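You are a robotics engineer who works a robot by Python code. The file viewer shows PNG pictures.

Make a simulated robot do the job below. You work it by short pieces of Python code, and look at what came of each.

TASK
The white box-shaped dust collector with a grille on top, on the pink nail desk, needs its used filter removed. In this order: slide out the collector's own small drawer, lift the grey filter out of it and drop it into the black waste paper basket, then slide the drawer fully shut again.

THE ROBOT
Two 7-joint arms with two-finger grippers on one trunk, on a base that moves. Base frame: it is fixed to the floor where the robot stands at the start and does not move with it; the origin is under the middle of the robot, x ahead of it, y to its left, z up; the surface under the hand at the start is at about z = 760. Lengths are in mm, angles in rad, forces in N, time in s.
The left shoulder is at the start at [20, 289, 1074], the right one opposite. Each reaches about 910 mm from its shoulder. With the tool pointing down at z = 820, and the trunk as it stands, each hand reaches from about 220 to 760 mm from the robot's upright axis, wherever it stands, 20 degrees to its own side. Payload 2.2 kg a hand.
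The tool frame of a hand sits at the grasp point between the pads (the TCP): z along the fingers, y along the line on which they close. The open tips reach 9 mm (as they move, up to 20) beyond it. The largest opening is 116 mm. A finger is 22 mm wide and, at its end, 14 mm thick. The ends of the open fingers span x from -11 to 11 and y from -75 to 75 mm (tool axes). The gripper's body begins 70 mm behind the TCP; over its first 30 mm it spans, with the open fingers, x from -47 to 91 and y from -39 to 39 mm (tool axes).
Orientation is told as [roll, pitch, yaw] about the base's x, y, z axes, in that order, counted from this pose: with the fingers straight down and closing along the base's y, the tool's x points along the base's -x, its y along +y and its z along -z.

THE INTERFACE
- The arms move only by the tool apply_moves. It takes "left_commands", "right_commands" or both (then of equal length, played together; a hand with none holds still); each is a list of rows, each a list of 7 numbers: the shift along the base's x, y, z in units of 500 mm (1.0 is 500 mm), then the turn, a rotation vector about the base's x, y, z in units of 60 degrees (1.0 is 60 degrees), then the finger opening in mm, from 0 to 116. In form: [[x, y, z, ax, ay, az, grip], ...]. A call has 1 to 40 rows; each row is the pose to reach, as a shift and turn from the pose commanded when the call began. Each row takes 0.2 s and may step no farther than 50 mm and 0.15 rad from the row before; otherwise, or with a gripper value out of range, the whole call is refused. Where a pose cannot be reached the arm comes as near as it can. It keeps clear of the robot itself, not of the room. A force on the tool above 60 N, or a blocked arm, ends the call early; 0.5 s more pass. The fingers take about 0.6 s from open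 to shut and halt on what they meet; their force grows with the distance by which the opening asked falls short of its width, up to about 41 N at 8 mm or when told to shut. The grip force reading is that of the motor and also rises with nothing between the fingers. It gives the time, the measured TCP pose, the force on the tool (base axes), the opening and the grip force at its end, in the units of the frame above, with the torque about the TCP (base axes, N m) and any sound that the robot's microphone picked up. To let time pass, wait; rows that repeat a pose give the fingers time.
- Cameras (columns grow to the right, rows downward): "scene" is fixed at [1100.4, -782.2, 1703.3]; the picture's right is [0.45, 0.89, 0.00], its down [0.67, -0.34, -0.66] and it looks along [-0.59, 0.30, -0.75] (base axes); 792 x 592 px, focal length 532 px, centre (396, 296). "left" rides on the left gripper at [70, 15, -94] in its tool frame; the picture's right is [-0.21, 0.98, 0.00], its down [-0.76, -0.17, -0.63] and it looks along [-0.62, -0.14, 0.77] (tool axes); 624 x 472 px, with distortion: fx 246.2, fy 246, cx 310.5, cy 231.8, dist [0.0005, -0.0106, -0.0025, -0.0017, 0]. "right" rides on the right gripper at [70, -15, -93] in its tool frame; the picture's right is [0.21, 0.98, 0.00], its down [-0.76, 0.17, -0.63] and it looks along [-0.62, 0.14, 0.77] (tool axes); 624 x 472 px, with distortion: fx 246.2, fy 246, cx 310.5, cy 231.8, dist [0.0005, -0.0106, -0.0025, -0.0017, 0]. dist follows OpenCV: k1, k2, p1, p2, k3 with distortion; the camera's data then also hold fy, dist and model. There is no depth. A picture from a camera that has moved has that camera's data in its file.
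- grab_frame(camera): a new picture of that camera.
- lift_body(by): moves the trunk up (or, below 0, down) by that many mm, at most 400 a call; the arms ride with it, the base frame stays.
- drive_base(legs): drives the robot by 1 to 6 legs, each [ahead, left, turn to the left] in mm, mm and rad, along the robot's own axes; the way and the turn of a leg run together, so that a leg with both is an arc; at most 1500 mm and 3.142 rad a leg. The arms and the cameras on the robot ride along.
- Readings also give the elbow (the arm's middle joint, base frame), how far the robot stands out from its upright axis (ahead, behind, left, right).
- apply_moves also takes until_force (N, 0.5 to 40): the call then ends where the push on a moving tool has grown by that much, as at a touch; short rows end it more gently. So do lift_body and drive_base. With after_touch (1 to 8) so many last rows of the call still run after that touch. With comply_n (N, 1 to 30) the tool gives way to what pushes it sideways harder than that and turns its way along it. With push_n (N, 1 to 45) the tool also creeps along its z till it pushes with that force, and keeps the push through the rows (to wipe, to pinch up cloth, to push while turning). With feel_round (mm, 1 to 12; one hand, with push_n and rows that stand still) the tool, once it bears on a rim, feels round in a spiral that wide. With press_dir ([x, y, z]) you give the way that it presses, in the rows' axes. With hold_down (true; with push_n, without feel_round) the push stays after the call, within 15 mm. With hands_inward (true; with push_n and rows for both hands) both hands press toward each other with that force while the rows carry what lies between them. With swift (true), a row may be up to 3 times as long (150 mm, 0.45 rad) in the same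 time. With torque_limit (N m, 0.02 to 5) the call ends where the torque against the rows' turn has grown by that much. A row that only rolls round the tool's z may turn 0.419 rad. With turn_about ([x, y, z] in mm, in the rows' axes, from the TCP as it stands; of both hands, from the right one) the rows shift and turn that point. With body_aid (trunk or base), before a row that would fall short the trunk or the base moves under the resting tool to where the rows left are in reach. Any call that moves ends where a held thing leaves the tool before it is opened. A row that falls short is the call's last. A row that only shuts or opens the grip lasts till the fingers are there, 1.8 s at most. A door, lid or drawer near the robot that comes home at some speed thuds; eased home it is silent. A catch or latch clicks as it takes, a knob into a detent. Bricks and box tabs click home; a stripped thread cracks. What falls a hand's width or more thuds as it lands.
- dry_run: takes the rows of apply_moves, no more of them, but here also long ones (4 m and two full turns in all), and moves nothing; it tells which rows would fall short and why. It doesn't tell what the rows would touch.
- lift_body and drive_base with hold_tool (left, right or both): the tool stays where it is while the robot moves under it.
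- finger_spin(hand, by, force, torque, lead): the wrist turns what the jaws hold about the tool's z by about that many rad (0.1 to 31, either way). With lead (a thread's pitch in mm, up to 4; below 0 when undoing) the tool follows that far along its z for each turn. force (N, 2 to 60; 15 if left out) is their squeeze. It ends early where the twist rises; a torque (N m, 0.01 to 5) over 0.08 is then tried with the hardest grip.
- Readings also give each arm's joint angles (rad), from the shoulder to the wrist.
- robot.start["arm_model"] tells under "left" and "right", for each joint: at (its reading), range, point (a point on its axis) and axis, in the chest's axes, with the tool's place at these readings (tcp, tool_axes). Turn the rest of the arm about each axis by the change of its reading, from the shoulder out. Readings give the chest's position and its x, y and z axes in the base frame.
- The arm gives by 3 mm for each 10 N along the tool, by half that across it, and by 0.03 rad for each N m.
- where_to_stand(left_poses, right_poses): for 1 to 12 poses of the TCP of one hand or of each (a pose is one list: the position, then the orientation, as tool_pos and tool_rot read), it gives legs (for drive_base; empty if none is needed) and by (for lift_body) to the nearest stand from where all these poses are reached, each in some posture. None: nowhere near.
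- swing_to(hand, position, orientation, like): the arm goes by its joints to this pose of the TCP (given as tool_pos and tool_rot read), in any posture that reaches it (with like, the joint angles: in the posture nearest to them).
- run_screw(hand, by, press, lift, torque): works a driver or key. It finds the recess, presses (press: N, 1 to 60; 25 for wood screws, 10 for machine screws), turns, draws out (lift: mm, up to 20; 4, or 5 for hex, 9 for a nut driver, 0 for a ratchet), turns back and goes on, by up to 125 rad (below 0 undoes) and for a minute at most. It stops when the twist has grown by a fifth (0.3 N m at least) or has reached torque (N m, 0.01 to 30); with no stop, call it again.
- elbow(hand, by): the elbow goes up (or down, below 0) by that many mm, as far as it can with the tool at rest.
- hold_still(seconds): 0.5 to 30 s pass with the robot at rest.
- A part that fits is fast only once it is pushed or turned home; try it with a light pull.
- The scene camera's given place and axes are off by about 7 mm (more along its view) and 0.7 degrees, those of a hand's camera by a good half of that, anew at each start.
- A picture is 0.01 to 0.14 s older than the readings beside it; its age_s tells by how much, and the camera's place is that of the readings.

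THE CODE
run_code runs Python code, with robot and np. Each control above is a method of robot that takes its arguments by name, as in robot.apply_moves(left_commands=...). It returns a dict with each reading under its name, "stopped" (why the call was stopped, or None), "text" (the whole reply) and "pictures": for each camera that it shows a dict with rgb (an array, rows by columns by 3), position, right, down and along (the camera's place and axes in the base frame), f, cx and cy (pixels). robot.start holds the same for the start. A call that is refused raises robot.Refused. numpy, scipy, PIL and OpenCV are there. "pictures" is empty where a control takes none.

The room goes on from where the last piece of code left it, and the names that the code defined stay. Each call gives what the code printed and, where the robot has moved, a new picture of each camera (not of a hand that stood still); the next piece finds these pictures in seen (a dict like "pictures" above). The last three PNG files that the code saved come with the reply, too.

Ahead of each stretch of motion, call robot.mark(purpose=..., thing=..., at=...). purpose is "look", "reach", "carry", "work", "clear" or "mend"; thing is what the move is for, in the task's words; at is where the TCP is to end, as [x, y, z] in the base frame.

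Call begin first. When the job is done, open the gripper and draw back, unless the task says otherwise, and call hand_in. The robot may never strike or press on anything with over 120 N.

Request:
begin()

```text
The code runs in /workdir/runs/start0.
t: 0.0
left_tool_pos: [580.2, 222.8, 1005.8]
left_tool_rot: [0.002, 0.0, 0.0]
left_contact_force: [-0.5, -0.3, 0.0]
left_moment: [0.02, -0.01, -0.01]
left_width: 114.2
left_grasp_force: 0.0
left_joint angles: [2.492, -0.075, 0.086, 1.395, 0.009, -1.091, 0.11]
left_elbow: [265.8, 259.8, 1343.5]
right_tool_pos: [531.6, -343.0, 918.2]
right_tool_rot: [0.002, 0.0, 0.0]
right_contact_force: [0.2, -0.3, 0.5]
right_moment: [0.0, 0.0, 0.0]
right_width: 114.6
right_grasp_force: 0.0
right_joint angles: [2.487, 0.211, 0.058, 1.689, -0.281, -0.813, 0.112]
right_elbow: [261.3, -365.4, 1338.0]
trunk travel left (down, up): [-217.0, 273.0]
robot x, y, heading: [-2.1, 0.8, 0.001]
stands out: [628.0, 274.0, 349.0, 425.0]
chest position: [5.7, -1.3, 1072.9]
chest axes: [[1.0, 0.0, -0.0045], [0.0, 1.0, 0.0009], [0.0045, -0.0009, 1.0]]
at 0 s; pictures: scene, right, left
```

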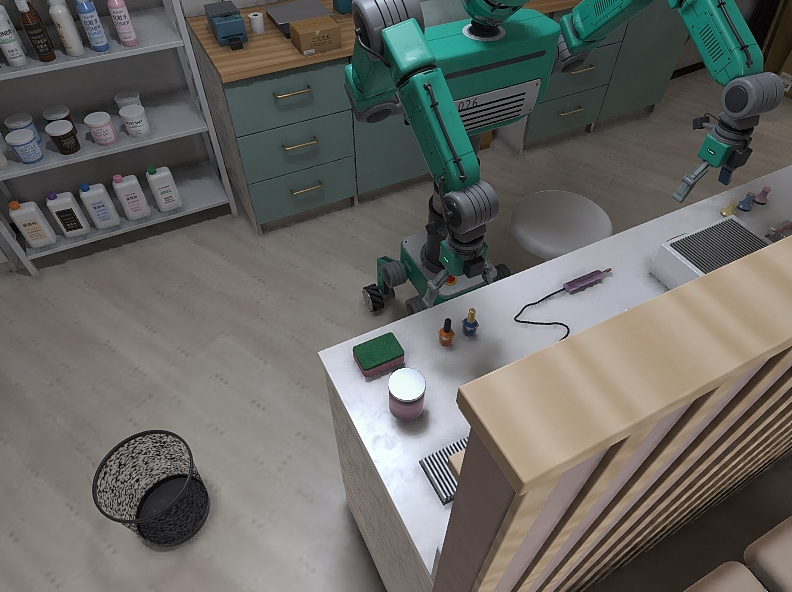

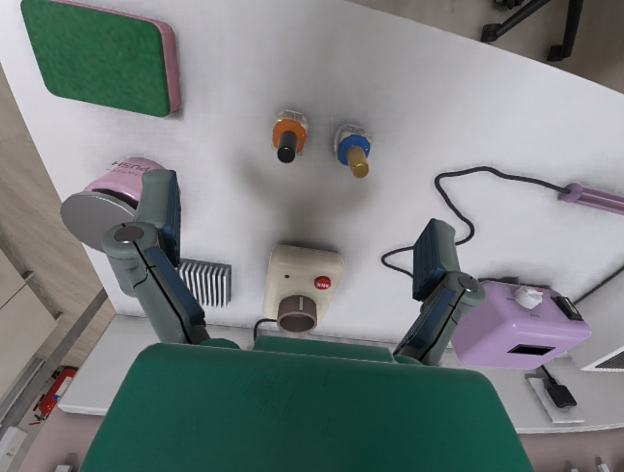

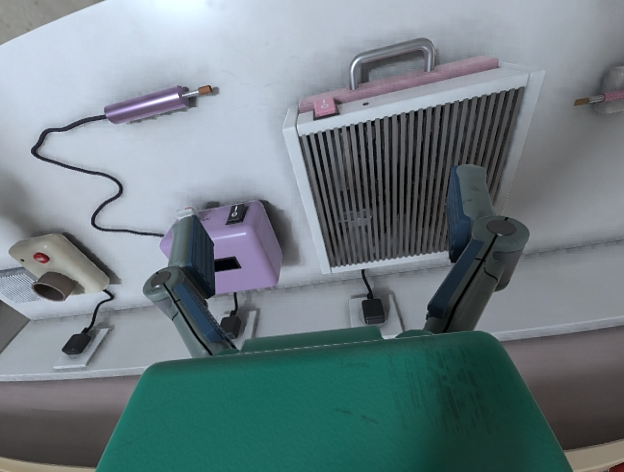

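```python
from PIL import Image
import cv2
S=robot.start
print(S.keys())
for k,p in S['pictures'].items():
    print(k,{a:(b if a!='rgb' else b.shape) for a,b in p.items()})
print(S['arm_model'])
def crop(p,box,s,name):
    im=Image.fromarray(p['rgb'] if isinstance(p,dict) else p).crop(box)
    im=im.resize((int(im.width*s),int(im.height*s)),Image.LANCZOS); im.save(name)
crop(S['pictures']['left'],(260,0,570,300),4,'a.png')
crop(S['pictures']['scene'],(560,130,792,340),5,'b.png')
crop(S['pictures']['scene'],(0,0,792,592),2,'c.png')
```

```text
dict_keys(['stopped', 'text', 't', 'left_tool_pos', 'left_tool_rot', 'left_contact_force', 'left_moment', 'left_width', 'left_grasp_force', 'left_joint angles', 'left_elbow', 'right_tool_pos', 'right_tool_rot', 'right_contact_force', 'right_moment', 'right_width', 'right_grasp_force', 'right_joint angles', 'right_elbow', 'trunk travel left (down, up)', 'robot x, y, heading', 'stands out', 'chest position', 'chest axes', 'pictures', 'arm_model'])
scene {'position': array([1100.4, -782.2, 1703.3]), 'right': array([0.4475, 0.8943, 0.    ]), 'down': array([ 0.6712, -0.3359, -0.6608]), 'along': array([-0.5909,  0.2957, -0.7506]), 'f': 532.4, 'cx': 396.0, 'cy': 296.0, 'age_s': 0.107, 'rgb': (592, 792, 3)}
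right {'position': array([ 462.1, -357.6, 1011.4]), 'right': array([-2.150e-01,  9.767e-01,  7.000e-04]), 'down': array([0.7571, 0.1662, 0.6318]), 'along': array([ 0.6169,  0.1363, -0.7752]), 'f': 246.2, 'cx': 310.5, 'cy': 231.8, 'fy': 246.0, 'dist': array([ 0.0005, -0.0106, -0.0025, -0.0017,  0.    ]), 'model': 'radial', 'age_s': 0.103, 'rgb': (472, 624, 3)}
left {'position': array([ 510.6,  238.4, 1100.1]), 'right': array([2.140e-01, 9.769e-01, 4.000e-04]), 'down': array([ 0.7563, -0.1659,  0.6329]), 'along': array([ 0.6183, -0.1351, -0.7743]), 'f': 246.2, 'cx': 310.5, 'cy': 231.8, 'fy': 246.0, 'dist': array([ 0.0005, -0.0106, -0.0025, -0.0017,  0.    ]), 'model': 'radial', 'age_s': 0.103, 'rgb': (472, 624, 3)}
{'left': {'at': [2.4925, -0.07505, 0.08535, 1.39452, 0.00838, -1.09066, 0.10943], 'range': [[-1.15192, 2.96706], [-0.40143, 2.56563], [-2.56563, 2.56563], [0.03491, 2.51327], [-2.86234, 2.86234], [-2.00713, 2.00713], [-3.00197, 3.00197]], 'point': [[15.1, 216.6, 0.9], [15.1, 289.6, 0.8], [80.5, 281.5, 87.9], [258.0, 259.9, 272.1], [367.3, 247.6, 251.1], [569.6, 225.4, 147.3], [570.0, 225.4, 92.3]], 'axis': [[0.0, -1.0, 0.0009], [-0.7994, 0.0006, 0.6008], [-0.5991, 0.0743, -0.7972], [0.113, 0.9936, 0.0076], [-0.8854, 0.0972, 0.4545], [-0.1092, -0.994, -0.0001], [-0.0082, 0.0008, 1.0]], 'slides': [False, False, False, False, False, False, False], 'tcp': [571.3, 225.2, -60.3], 'tool_axes': [[-1.0, 0.0001, -0.0082], [0.0001, 1.0, -0.0008], [0.0082, -0.0008, -1.0]]}, 'right': {'at': [2.48779, 0.21188, 0.05812, 1.68896, -0.281, -0.81263, 0.11153], 'range': [[-1.15192, 2.96706], [-0.40143, 2.56563], [-2.56563, 2.56563], [0.03491, 2.51327], [-2.86234, 2.86234], [-2.00713, 2.00713], [-3.00197, 3.00197]], 'point': [[15.1, -214.6, 1.3], [15.1, -287.6, 1.4], [79.7, -310.5,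 86.4], [255.4, -362.1, 266.3], [354.9, -359.8, 215.0], [521.0, -341.4, 59.2], [521.5, -341.4, 4.2]], 'axis': [[0.0, -1.0, 0.0009], [0.7965, -0.0006, -0.6047], [0.5911, -0.2096, 0.7789], [0.0808, 0.9762, 0.2014], [0.7272, 0.0805, -0.6817], [0.1114, -0.9938, 0.0015], [0.0081, -0.0006, -1.0]], 'slides': [False, False, False, False, False, False, False], 'tcp': [522.7, -341.5, -148.4], 'tool_axes': [[-1.0, -0.0002, -0.0081], [-0.0002, 1.0, -0.0006], [0.0081, -0.0006, -1.0]]}}
at 0 s; pictures: a.png, b.png, c.png
```

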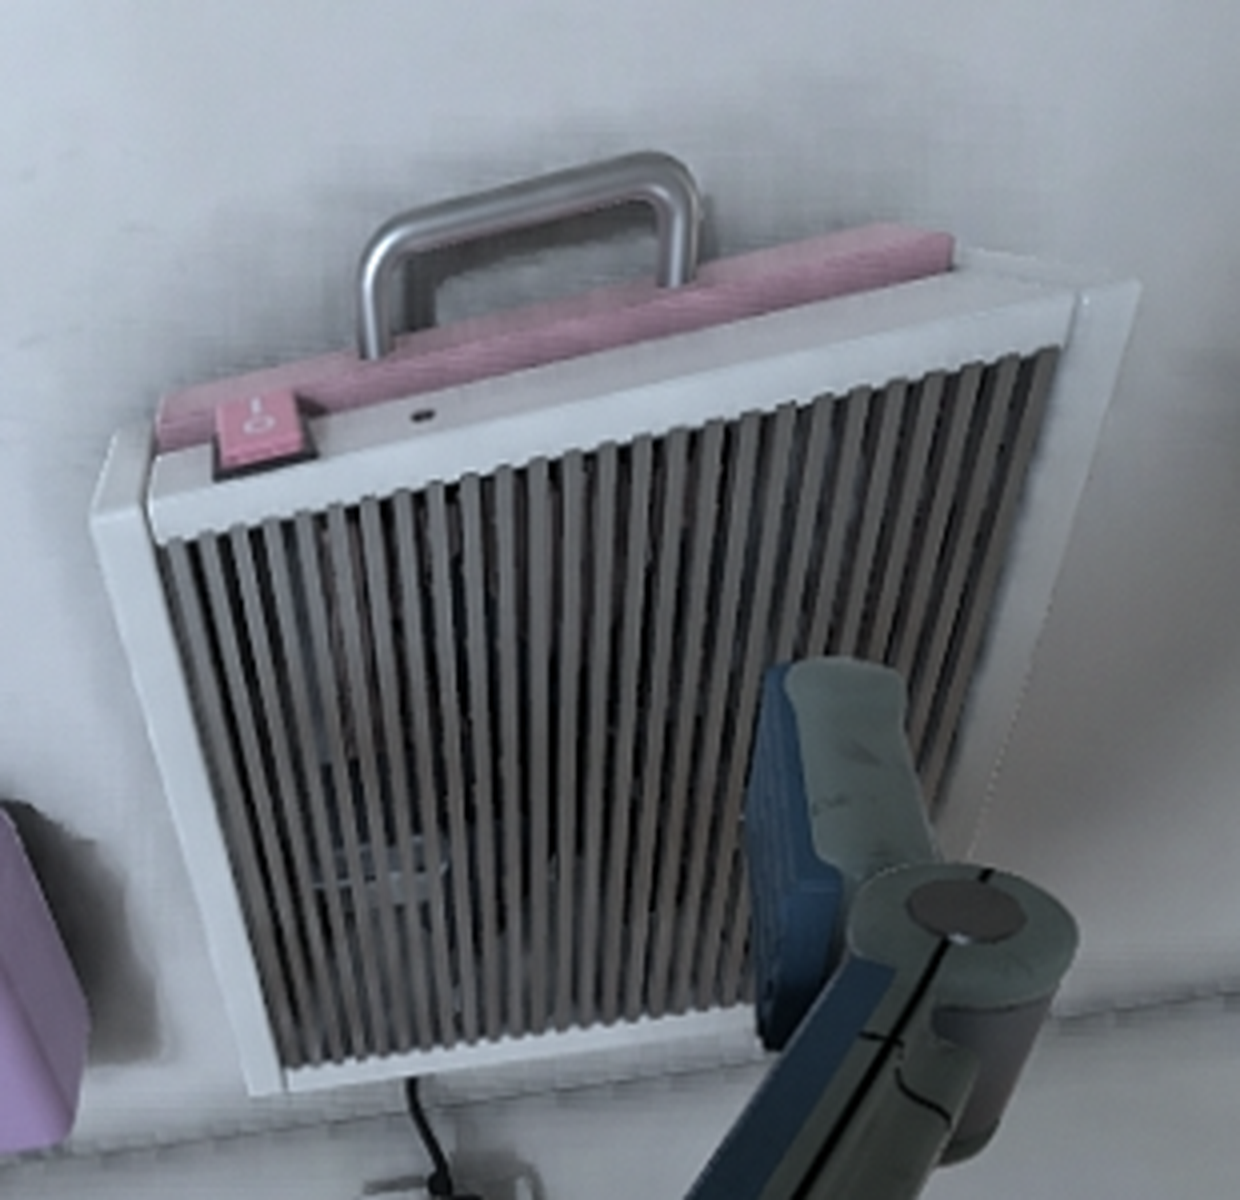

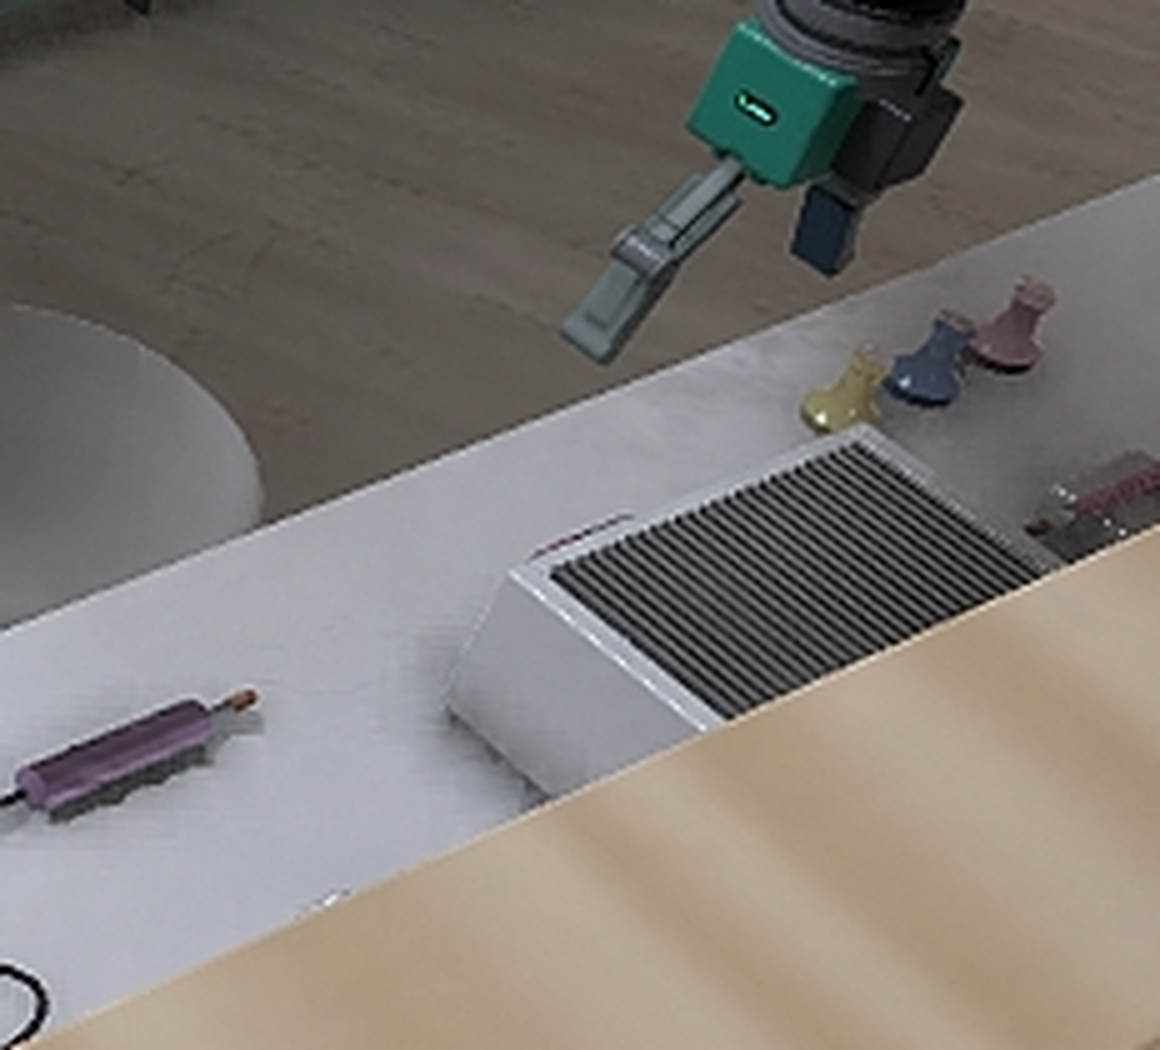

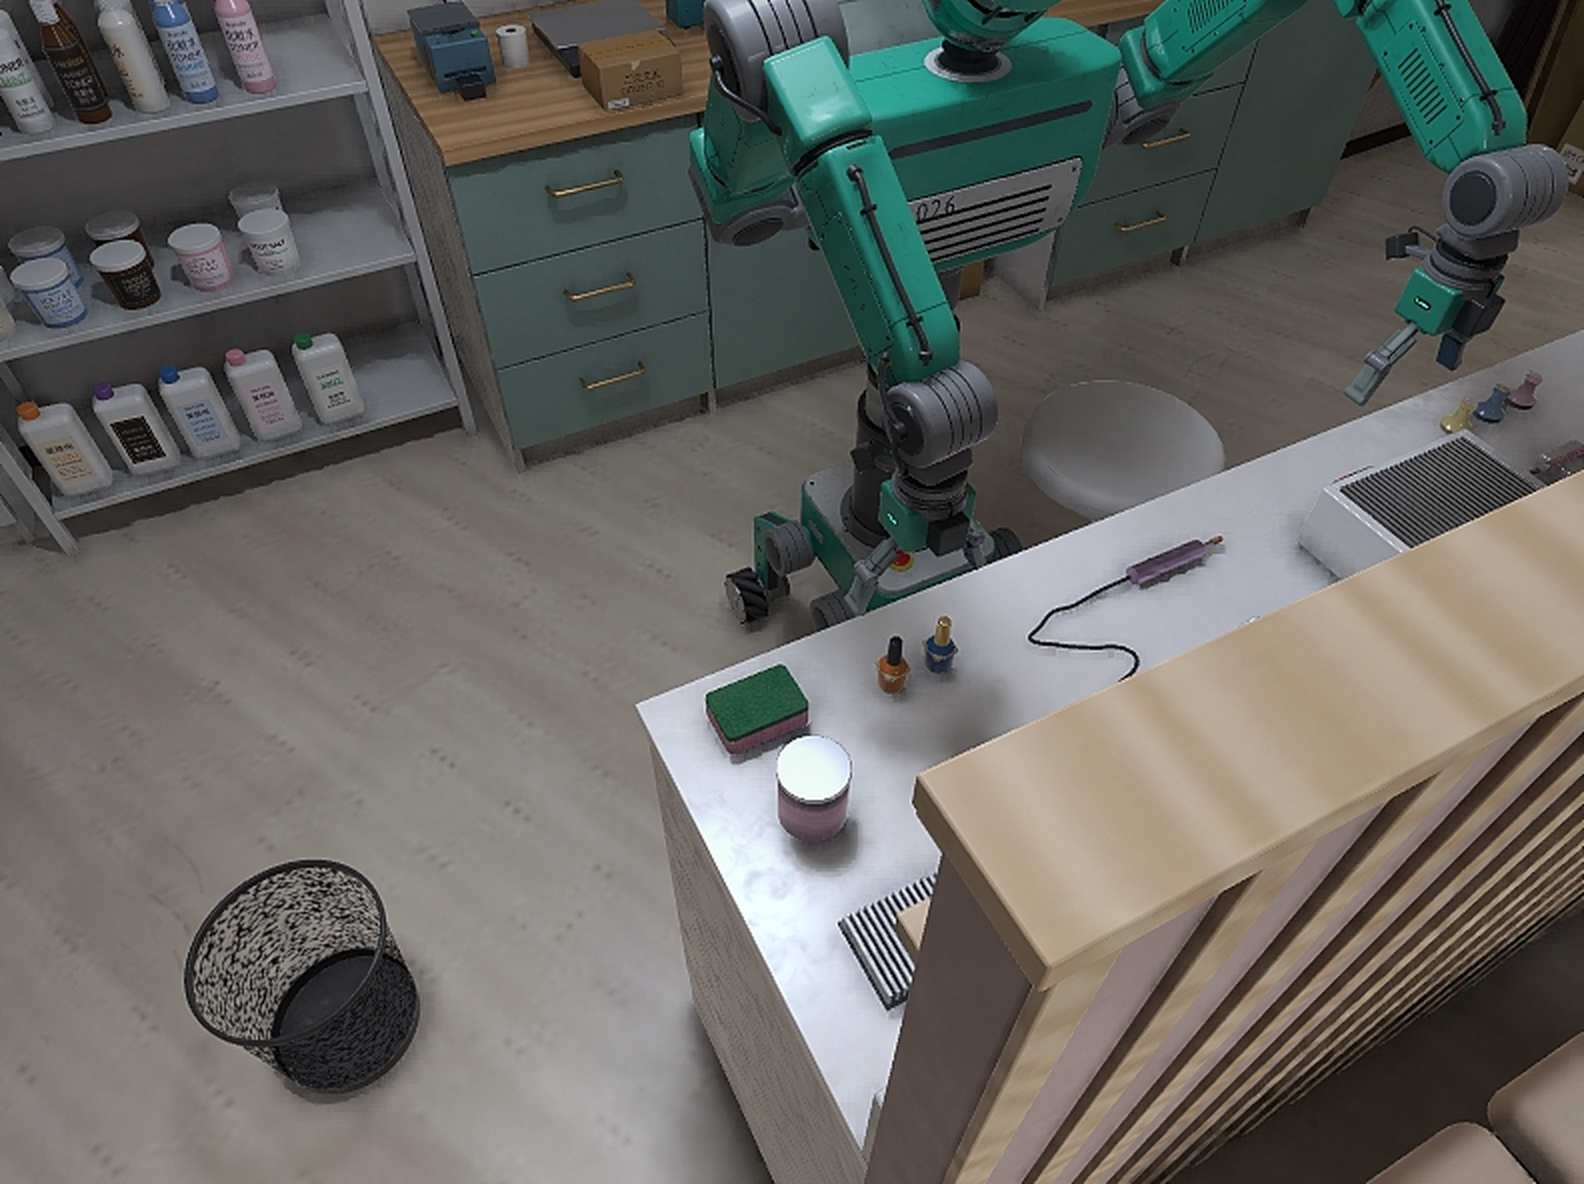

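```python
from scipy.spatial.transform import Rotation as Rot
np.set_printoptions(precision=1,suppress=True)
def ray(p,u,v):
    if 'dist' in p:
        K=np.array([[p['f'],0,p['cx']],[0,p['fy'],p['cy']],[0,0,1]])
        x,y=cv2.undistortPoints(np.array([[[u,v]]],float),K,np.array(p['dist']))[0,0]
    else: x,y=(u-p['cx'])/p['f'],(v-p['cy'])/p['f']
    d=np.array(p['along'])+x*np.array(p['right'])+y*np.array(p['down'])
    return np.array(p['position'],float),d/np.linalg.norm(d)
def onz(p,u,v,z,ax=2):
    o,d=ray(p,u,v); return o+d*(z-o[ax])/d[ax]
def tri(*obs):
    A=np.zeros((3,3));b=np.zeros(3);rs=[]
    for p,u,v in obs:
        o,d=ray(p,u,v);M=np.eye(3)-np.outer(d,d);A+=M;b+=M@o;rs.append((o,M))
    X=np.linalg.solve(A,b); return X,[round(float(np.linalg.norm(M@(X-o))),1) for o,M in rs]
def proj(p,X):
    X=np.atleast_2d(np.array(X,float))-p['position']
    c=np.stack([X@p['right'],X@p['down'],X@p['along']],1)
    if 'dist' in p:
        K=np.array([[p['f'],0,p['cx']],[0,p['fy'],p['cy']],[0,0,1]])
        return cv2.projectPoints(c,np.zeros(3),np.zeros(3),K,np.array(p['dist']))[0][:,0]
    return c[:,:2]/c[:,2:]*p['f']+[p['cx'],p['cy']]
P0=S['pictures'];L0,R0,C0=P0['left'],P0['right'],P0['scene']
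la=lambda x,y:(L0,260+x/4-.5,y/4-.5)
sb=lambda x,y:(C0,560+x/5-.5,130+y/5-.5)
sc=lambda x,y:(C0,x/2-.5,y/2-.5)
print('front right top',tri(la(90,517),sb(511,572)))
print('front left top',tri(la(1140,283),sb(862,424)))
print('grille fr',tri(la(165,543),sb(549,575)))
print('grille fl',tri(la(1060,346),sb(857,441)))
print('drill tip',tri((L0,211,89),sb(255,696)))
print('orange cap',tri((R0,286,154),sc(896,641)))
print('gold cap',tri((R0,360,171),sc(945,621)))
print('desk corner',onz(*sc(636,706),760),onz(*sc(1584,332),760),onz(*sc(1100,521),760))
print('edge right cam',onz(R0,350,2,760),onz(R0,622,94,760))
print('bottom corner',onz(*sb(442,702),765))
for z in (850,860,870):
  print(z,[onz(*la(*q),z) for q in [(90,517),(1140,283),(250,1095)]])
for z in (780,790,800,810):
  print(z,[onz(*la(*q),z) for q in [(395,238),(660,170),(375,355),(677,285)]])
print('basket bottom',[onz(*sc(*q),0) for q in [(272,1035),(420,1000),(345,950),(335,1093)]])
for z in (260,280,300,320):
  q=np.array([onz(*sc(*q),z) for q in [(186,985),(386,925),(310,861),(255,1045),(220,900),(350,1005)]])
  A=np.c_[2*q[:,:2],np.ones(len(q))];s=np.linalg.lstsq(A,(q[:,:2]**2).sum(1),rcond=None)[0]
  print(z,s[:2],np.sqrt(s[2]+s[0]**2+s[1]**2))
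print('stool',[onz(*sc(*q),480) for q in [(1022,440),(1225,460),(1110,380)]])
```

```text
front right top (array([568.8, 189.7, 849.5]), [10.4, 10.4])
front left top (array([568.6, 410.9, 863.6]), [9.3, 9.3])
grille fr (array([578.2, 205.5, 849.5]), [11.1, 11.1])
grille fl (array([577.1, 397.4, 864.2]), [9.4, 9.4])
drill tip (array([528.2, 104.8, 763.7]), [11.9, 11.9])
orange cap (array([ 529.3, -367.3,  838.1]), [8.2, 8.2])
gold cap (array([ 529.8, -311.3,  843.4]), [6.1, 6.1])
desk corner [ 427.3 -634.9  760. ] [422.5 888.3 760. ] [422.6 -12.2 760. ]
edge right cam [ 438.8 -331.9  760. ] [437.7 -62.5 760. ]
bottom corner [562.  178.4 765. ]
850 [array([577.5, 195.4, 850. ]), array([578. , 431.9, 850. ]), array([793.8, 194.4, 850. ])]
860 [array([574.8, 197.2, 860. ]), array([575.3, 424.1, 860. ]), array([782.5, 196.2, 860. ])]
870 [array([572.2, 198.9, 870. ]), array([572.6, 416.4, 870. ]), array([771.2, 197.9, 870. ])]
780 [array([544.7, 283.5, 780. ]), array([544.5, 352.1, 780. ]), array([570.9, 275.2, 780. ]), array([571.6, 358.3, 780. ])]
790 [array([543.7, 282.1, 790. ]), array([543.4, 348.6, 790. ]), array([569.1, 274.1, 790. ]), array([569.7, 354.5, 790. ])]
800 [array([542.6, 280.7, 800. ]), array([542.3, 345. , 800. ]), array([567.2, 272.9, 800. ]), array([567.8, 350.8, 800. ])]
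810 [array([541.5, 279.3, 810. ]), array([541.3, 341.5, 810. ]), array([565.3, 271.8, 810. ]), array([565.9, 347. , 810. ])]
basket bottom [array([  217.5, -1249.7,     0. ]), array([  266.5, -1030. ,     0. ]), array([  129.5, -1120.7,     0. ]), array([  348.7, -1178.3,     0. ])]
260 [  237.2 -1140.5] 134.04884316128408
280 [  249.2 -1135.5] 132.19131051856775
300 [  261.2 -1130.5] 130.33377787585894
320 [  273.1 -1125.6] 128.47624523314443
stool [array([ -2.5, 218.4, 480. ]), array([197.3, 500.5, 480. ]), array([-70.5, 462.3, 480. ])]
at 0 s; pictures: none, as the robot has not moved
```

```python
st=dict(S)
def upd(r):
    global st
    st={**st,**r}; return r
def pose(h): return np.array(st[h+'_tool_pos'],float),Rot.from_euler('xyz',st[h+'_tool_rot'])
def ease(n):
    t=np.arange(1,n+1)/n; return 0.5*(t+(3*t*t-2*t**3))
def rows_to(h,pos,rpy=None,grip=116,g0=None,step=35,astep=0.11,n=None):
    p0,r0=pose(h); d=np.array(pos,float)-p0
    rv=np.zeros(3) if rpy is None else (Rot.from_euler('xyz',rpy)*r0.inv()).as_rotvec()
    if n is None: n=max(2,int(np.ceil(max(np.linalg.norm(d)/step,np.linalg.norm(rv)/astep))))
    g0=grip if g0 is None else g0
    return [[*(d*s/500),*(rv*s/(np.pi/3)),float(g0+(grip-g0)*s)] for s in ease(n)]
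def brief(r,h='left'):
    print('t',r.get('t'),'stopped',r['stopped'])
    for k in ('tool_pos','tool_rot','contact_force','moment','width','grasp_force','joint angles','elbow'): print(' ',h,k,r.get(h+'_'+k))
p0,_=pose('left')
mk=lambda P,a:[*((np.array(P)-p0)/500),0,a/(np.pi/3),0,116]
d=robot.dry_run(left_commands=[mk([510,313,870],-.436),mk([545,313,795],-.436),mk([460,313,795],-.436),mk([370,313,795],-.436)])
print(d['text'])
```

```text
every row is in reach
at 0 s; pictures: scene
```

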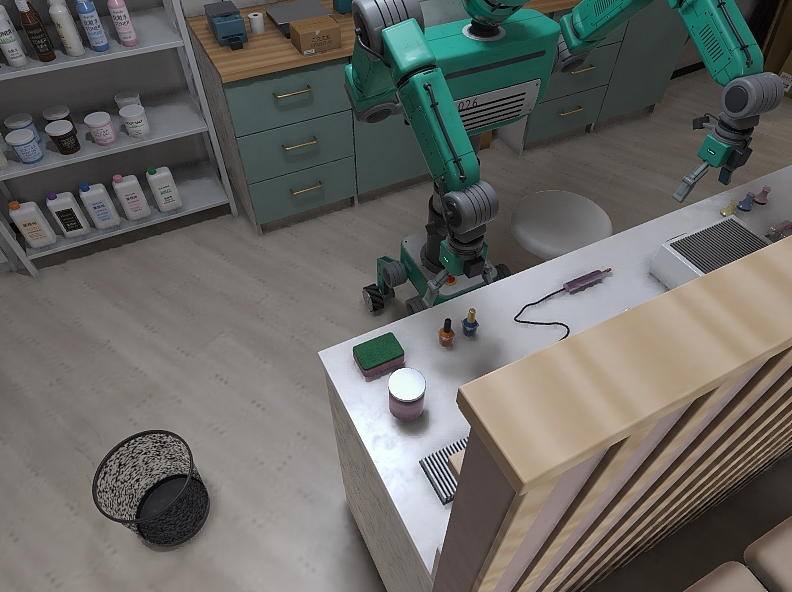

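```python
robot.mark(purpose="reach",thing="the dust collector's drawer handle",at=[512,313,862])
r=upd(robot.apply_moves(left_commands=rows_to('left',[512,313,862],[0,-.436,0],116)))
brief(r)
```

```text
t 2.3 stopped None
  left tool_pos [512.2, 314.0, 864.4]
  left tool_rot [0.003, -0.432, -0.003]
  left contact_force [0.7, 0.3, 0.4]
  left moment [-0.03, -0.02, -0.02]
  left width 114.2
  left grasp_force 0.1
  left joint angles [2.519, 0.059, -0.037, 2.103, -0.079, 0.023, 0.005]
  left elbow [259.6, 314.1, 1350.6]
at 2 s; pictures: scene, left
```

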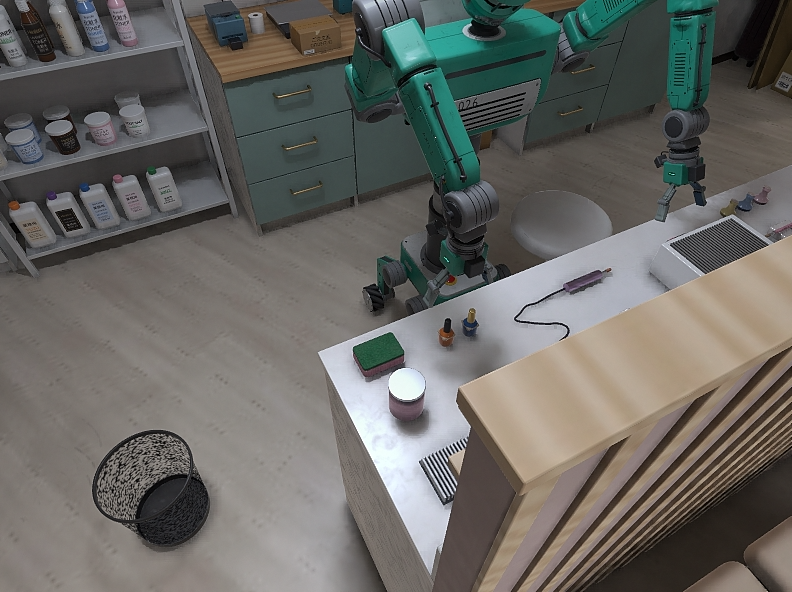

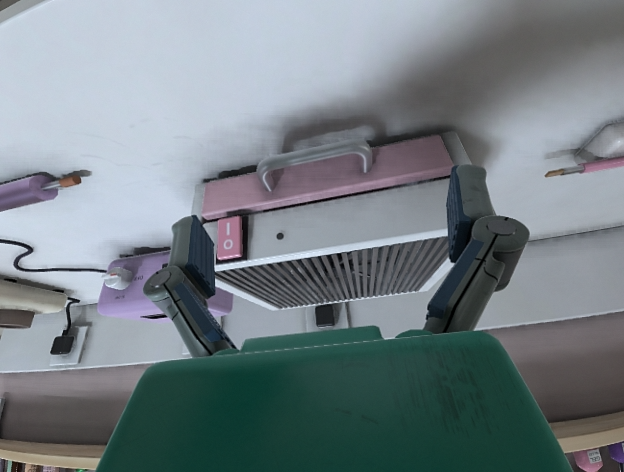

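```python
L1=seen['left'];C1=seen['scene']
crop(L1,(180,100,500,330),4,'a.png')
```

```text
at 2 s; pictures: a.png
```

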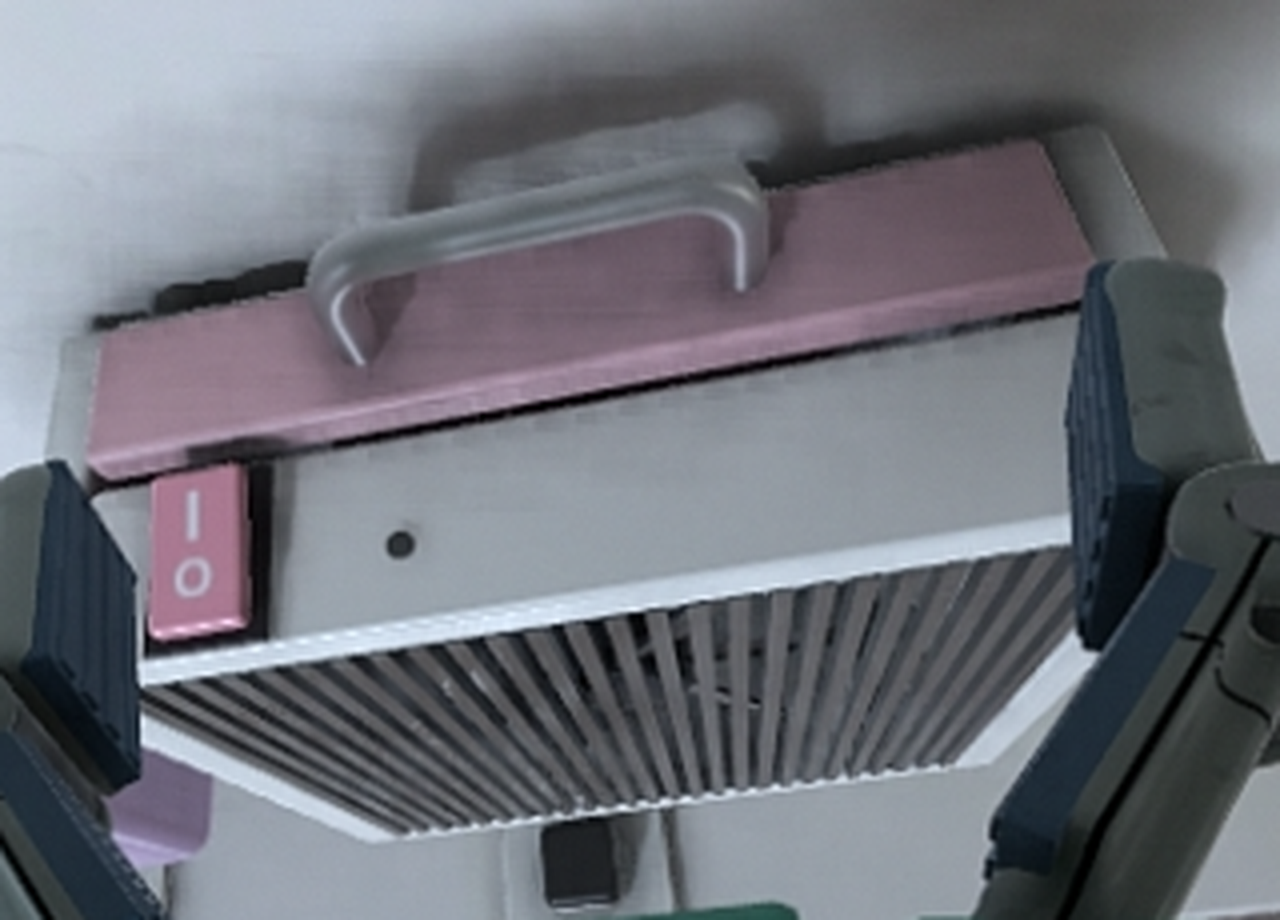

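```python
lb=lambda x,y:(L1,180+x/4-.5,100+y/4-.5)
for n,a,b in [('led',(423,415),(400,544)),('switch O',(257,423),(193,579)),('leg R root',(375,353),(358,352)),('leg L root',(677,282),(745,278)),
 ('bend R',(390,243),(335,262)),('bend L',(668,180),(733,190)),('pink top R',(159,425),(87,457)),('pink top L',(952,236),(1098,260)),('pink bot L',(885,222),(1037,138)),('pink bot R',(163,393),(103,333)),
 ('back R top',(250,1095),(375,842))]:
    print(n,tri(la(*a),lb(*b)))
print('drill tip',tri((L0,211,89),(L1,80,180)))
print('brush tip',tri((L0,575,103),(L1,545,175)))
```

```text
led (array([576.3, 279.9, 834.8]), [0.9, 0.9])
switch O (array([569. , 240.2, 838.2]), [1.3, 1.3])
leg R root (array([568.5, 274.8, 793.1]), [1.1, 1.1])
leg L root (array([568.4, 354. , 794.4]), [1.1, 1.1])
bend R (array([544.2, 280.4, 791.7]), [0.1, 0.1])
bend L (array([546. , 351.7, 792.3]), [1.8, 1.8])
pink top R (array([571. , 213.5, 804.4]), [0.7, 0.7])
pink top L (array([569.9, 416.4, 805.5]), [0.9, 0.9])
pink bot L (array([569.1, 415.4, 775. ]), [0.5, 0.5])
pink bot R (array([569.5, 214.4, 772.7]), [1.1, 1.1])
back R top (array([793.5, 196.9, 851.7]), [2.5, 2.5])
drill tip (array([539.5, 113.2, 767.3]), [1.5, 1.5])
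brush tip (array([636.4, 525.7, 790.5]), [0.1, 0.1])
at 2 s; pictures: none, as the robot has not moved
```

```python
p,Rr=pose('left')
T0=np.diag([-1.,1,-1])
def toolR(h): return pose(h)[1].as_matrix()@T0
M=toolR('left')
for q in [(11,-57,9),(-11,-57,9),(11,57,9),(-11,57,9)]:
    uv=proj(L1,p+M@np.array(q))[0]; print(q,(uv+.5-[180,100])*4)
for q in [(57,460),(135,575),(1092,262),(1066,420)]:
    o,d=ray(*lb(*q)); o=M.T@(o-p); d=M.T@d; print(o+d*(9-o[2])/d[2])
```

```text
(11, -57, 9) [ 52.3 464. ]
(-11, -57, 9) [132.8 588.5]
(11, 57, 9) [987.3 283.9]
(-11, 57, 9) [974.  444.1]
[ 11.4 -56.1   9. ]
[ -8.7 -55.5   9. ]
[11.2 68.1  9. ]
[-9.8 67.8  9. ]
at 2 s; pictures: none, as the robot has not moved
```

```python
crop(L0,(120,140,560,400),3.5,'a.png')
crop(R0,(70,140,510,400),3.5,'b.png')
```

```text
at 2 s; pictures: a.png, b.png
```

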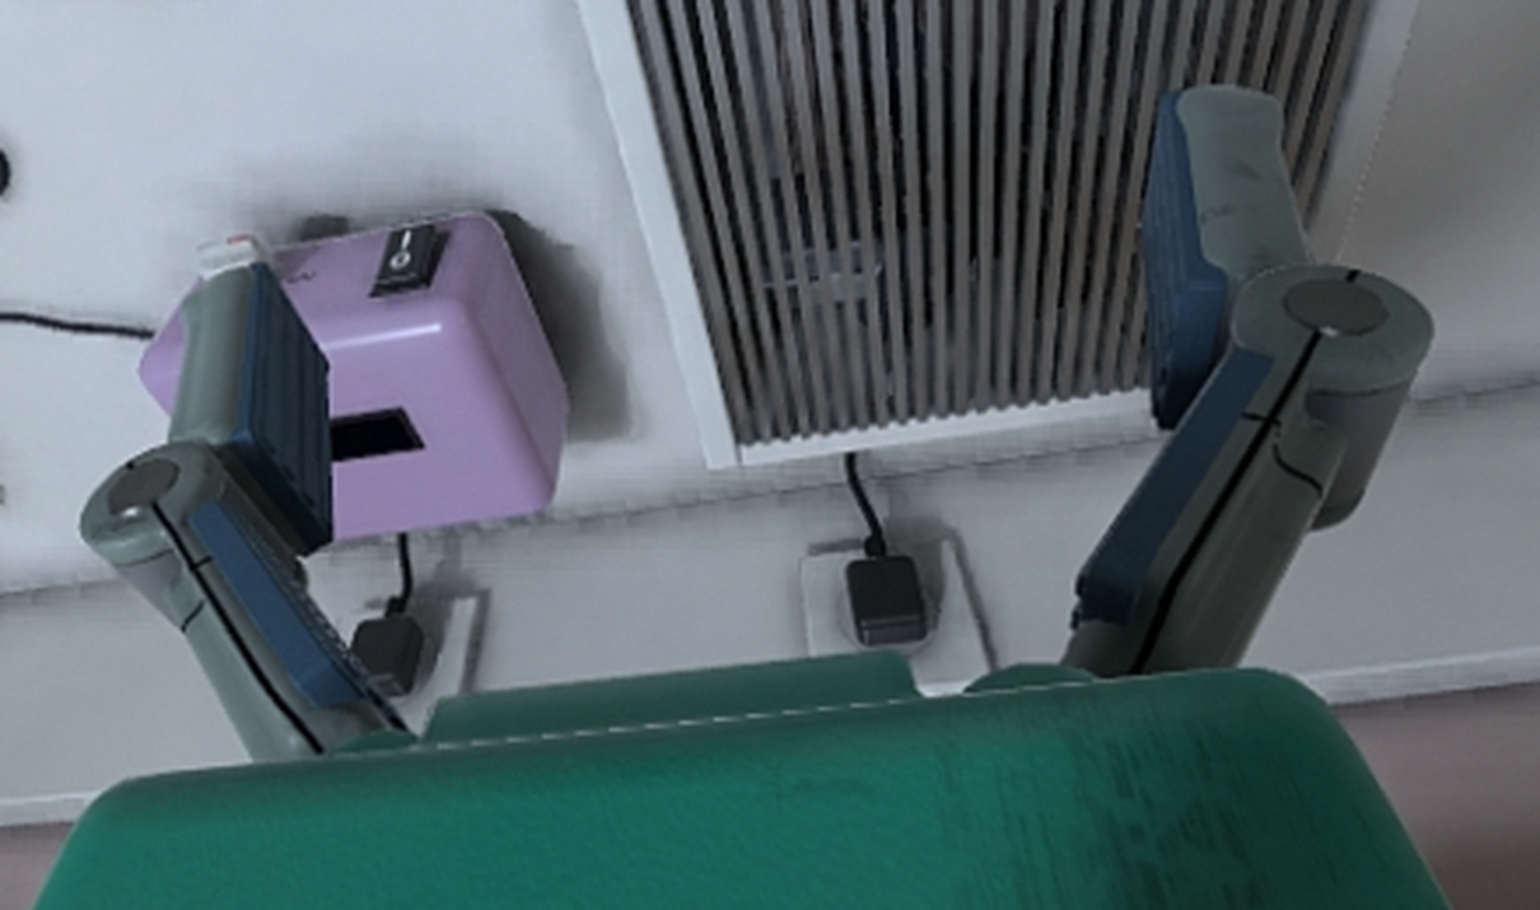

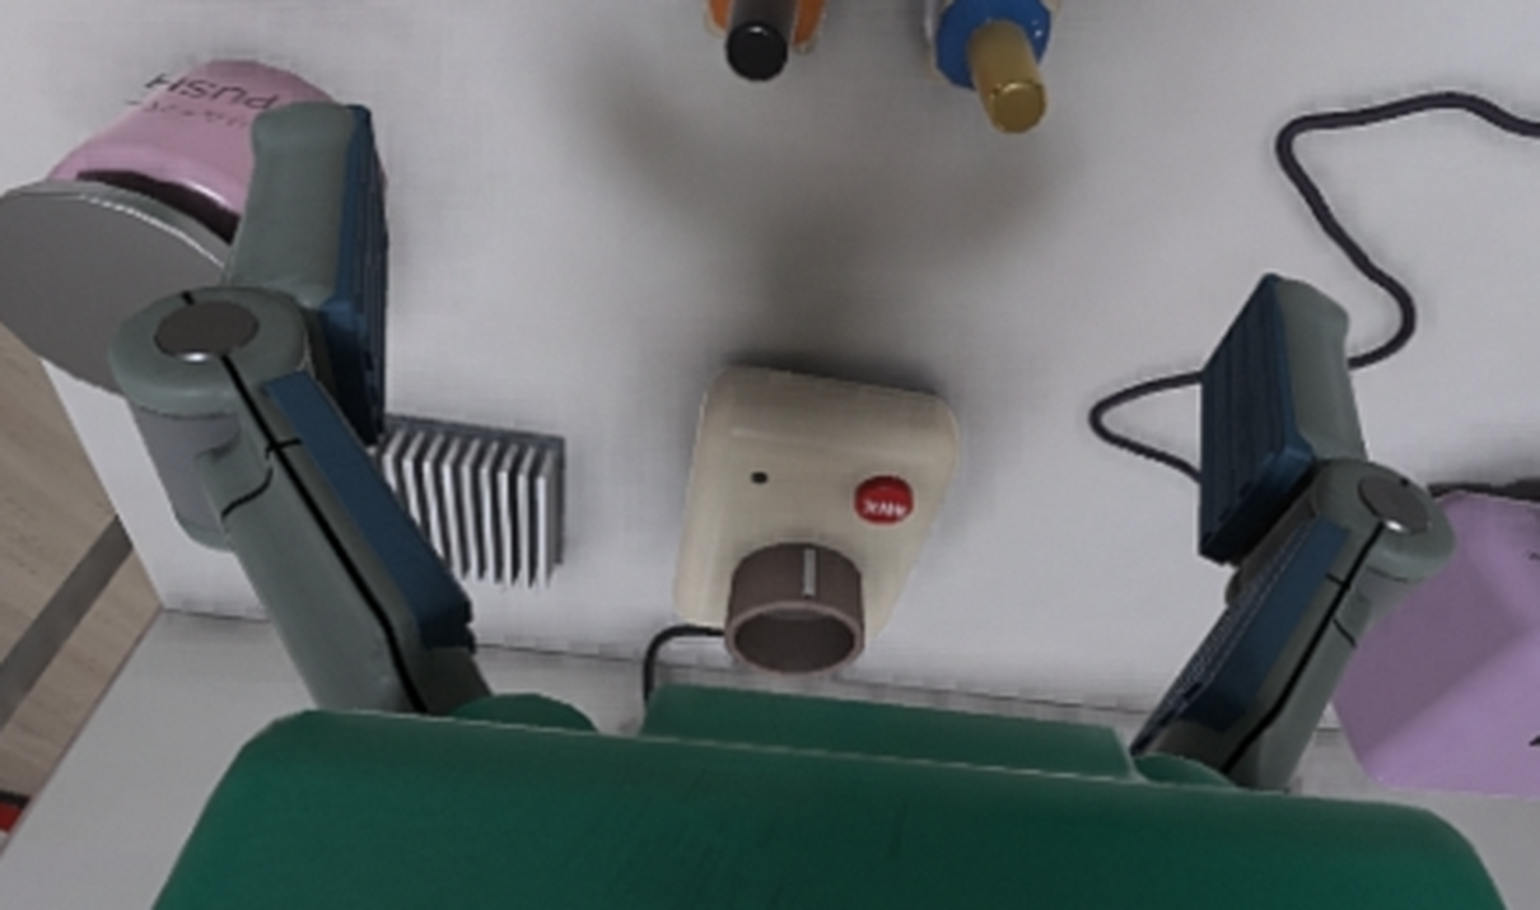

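```python
def tray(h,P,u,v,S_=S):
    p=np.array(S_[h+'_tool_pos']);M=Rot.from_euler('xyz',S_[h+'_tool_rot']).as_matrix()@T0
    o,d=ray(P,u,v);return M.T@(o-p),M.T@d
FL=dict(tipn=((260,263),(1163,94)),tipf=((328,368),(1141,228)),basef=((331,540),(1157,424)),piv=((142,485),(1335,305)),blk=((436,702),(903,650)),body=((110,790),(1300,675)))
FR=dict(tipn=((369,107),(1269,275)),tipf=((388,240),(1203,372)),basef=((380,440),(1200,552)),piv=((207,328),(1395,505)),blk=((658,686),(1118,728)),body=((275,722),(1450,815)))
for h,P,F,off in (('left',L0,FL,(120,140)),('right',R0,FR,(70,140))):
  for k,(a,b) in F.items():
    out=[]
    for q in (a,b):
        o,d=tray(h,P,off[0]+q[0]/3.5-.5,off[1]+q[1]/3.5-.5); out.append(d/np.hypot(d[0],d[2]))
    print(h,k,o,'elev',[round(float(np.degrees(np.arctan2(-d[0],d[2]))),2) for d in out],'yslope',[round(float(d[1]),3) for d in out],'mid slope',round((out[0][1]+out[1][1])/2,3),'half',round((out[1][1]-out[0][1])/2,3))
```

```text
left tipn [ 69.6  15.8 -94.3] elev [29.64, 29.82] yslope [-0.625, 0.432] mid slope -0.096 half 0.528
left tipf [ 69.6  15.8 -94.3] elev [37.78, 37.71] yslope [-0.567, 0.392] mid slope -0.087 half 0.48
left basef [ 69.6  15.8 -94.3] elev [49.79, 49.86] yslope [-0.59, 0.369] mid slope -0.111 half 0.479
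left piv [ 69.6  15.8 -94.3] elev [43.99, 44.36] yslope [-0.842, 0.57] mid slope -0.136 half 0.706
left blk [ 69.6  15.8 -94.3] elev [61.09, 61.1] yslope [-0.463, 0.061] mid slope -0.201 half 0.262
left body [ 69.6  15.8 -94.3] elev [64.47, 64.82] yslope [-0.871, 0.431] mid slope -0.22 half 0.651
right tipn [ 69.5 -14.4 -93.2] elev [30.35, 30.02] yslope [-0.41, 0.65] mid slope 0.12 half 0.53
right tipf [ 69.5 -14.4 -93.2] elev [38.23, 37.64] yslope [-0.373, 0.592] mid slope 0.11 half 0.482
right basef [ 69.5 -14.4 -93.2] elev [50.52, 50.25] yslope [-0.339, 0.616] mid slope 0.139 half 0.478
right piv [ 69.5 -14.4 -93.2] elev [45.4, 44.94] yslope [-0.533, 0.883] mid slope 0.175 half 0.708
right blk [ 69.5 -14.4 -93.2] elev [62.67, 62.24] yslope [-0.004, 0.515] mid slope 0.255 half 0.259
right body [ 69.5 -14.4 -93.2] elev [66.68, 65.6] yslope [-0.357, 0.937] mid slope 0.29 half 0.647
at 2 s; pictures: none, as the robot has not moved
```

```python
robot.mark(purpose="reach",thing="the dust collector's drawer handle",at=[548,310,794])
r=upd(robot.apply_moves(left_commands=rows_to('left',[548,310.5,795],[0,-.436,0],110,g0=116,step=20)))
brief(r)
L2=r['pictures'].get('left')
if L2 is not None: crop(L2,(140,80,540,330),3.5,'a.png')
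```

```text
t 3.7 stopped None
  left tool_pos [548.6, 311.3, 795.8]
  left tool_rot [0.002, -0.44, 0.0]
  left contact_force [0.3, 0.6, -0.3]
  left moment [0.01, 0.0, -0.01]
  left width 109.6
  left grasp_force 0.1
  left joint angles [2.297, 0.056, -0.023, 1.95, -0.072, 0.096, 0.01]
  left elbow [314.6, 307.2, 1293.6]
at 4 s; pictures: scene, left
```

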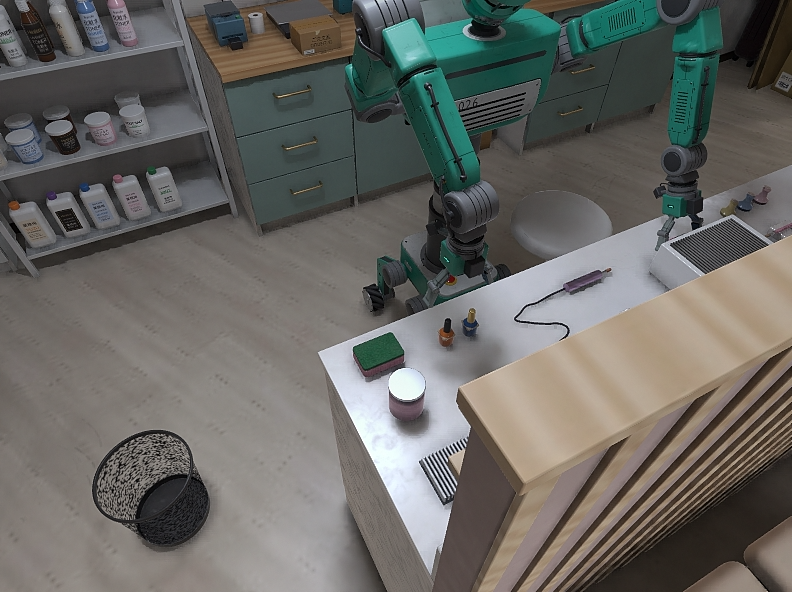

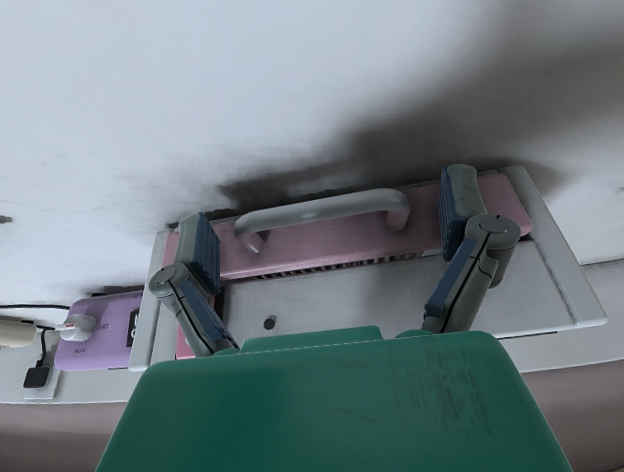

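```python
L2=seen['left']; crop(L2,(140,120,540,330),3.5,'a.png')
lc=lambda x,y:(L2,x,y)
print(tri(la(423,415),lb(400,544),lc(269.5,323)))
print(tri(la(375,353),lb(358,352),lc(254,243)))
print(tri(la(677,282),lb(745,278),lc(396,220)))
print(tri(la(390,243),lb(335,262),lc(247,224)))
print(tri(la(668,180),lb(733,190),lc(395,200)))
```

```text
(array([576.8, 279.9, 833.8]), [0.9, 1.2, 0.6])
(array([569.3, 274.5, 790.1]), [0.8, 2.4, 1.8])
(array([569.6, 355.1, 790.8]), [1.1, 2.6, 1.9])
(array([544.6, 280.5, 790.1]), [0.3, 1.0, 0.8])
(array([546.4, 352.2, 790.7]), [1.8, 2.1, 0.9])
at 4 s; pictures: a.png
```

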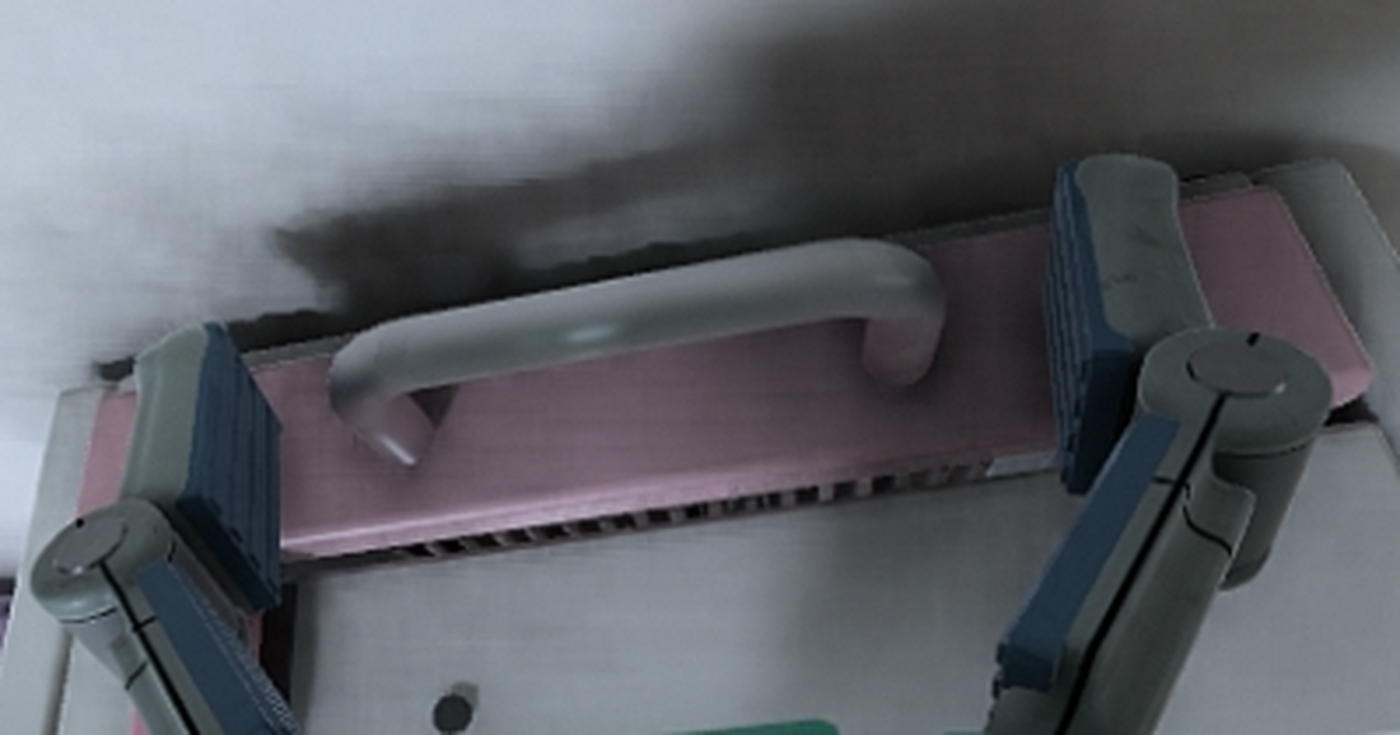

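```python
robot.mark(purpose="reach",thing="the dust collector's drawer handle",at=[548,310,794])
r=upd(robot.apply_moves(left_commands=[[0,-1/500,-2/500,0,0,0,98],[0,-1/500,-2/500,0,0,0,80]]))
brief(r)
Lg=r['pictures']['left']; grip_pose=pose('left')[0]
if r['left_width']>83:
    robot.mark(purpose="work",thing="the dust collector's drawer",at=[438,310,794])
    r=upd(robot.apply_moves(left_commands=[[-110*s/500,0,0,0,0,0,80] for s in np.arange(1,23)/22],until_force=8))
    brief(r); print(r['text'])
```

```text
t 4.3 stopped None
  left tool_pos [547.3, 310.2, 794.0]
  left tool_rot [0.001, -0.435, -0.002]
  left contact_force [-0.7, -1.3, 0.1]
  left moment [-0.06, 0.0, -0.02]
  left width 85.9
  left grasp_force 30.8
  left joint angles [2.293, 0.052, -0.021, 1.951, -0.07, 0.099, 0.01]
  left elbow [314.7, 307.8, 1293.3]
Traceback (most recent call last):
  File "code12", line 5, in <module>
    Lg=r['pictures']['left']; grip_pose=pose('left')[0]
       ~~~~~~~~~~~~~^^^^^^^^
KeyError: 'left'
at 4 s; pictures: scene, left
```

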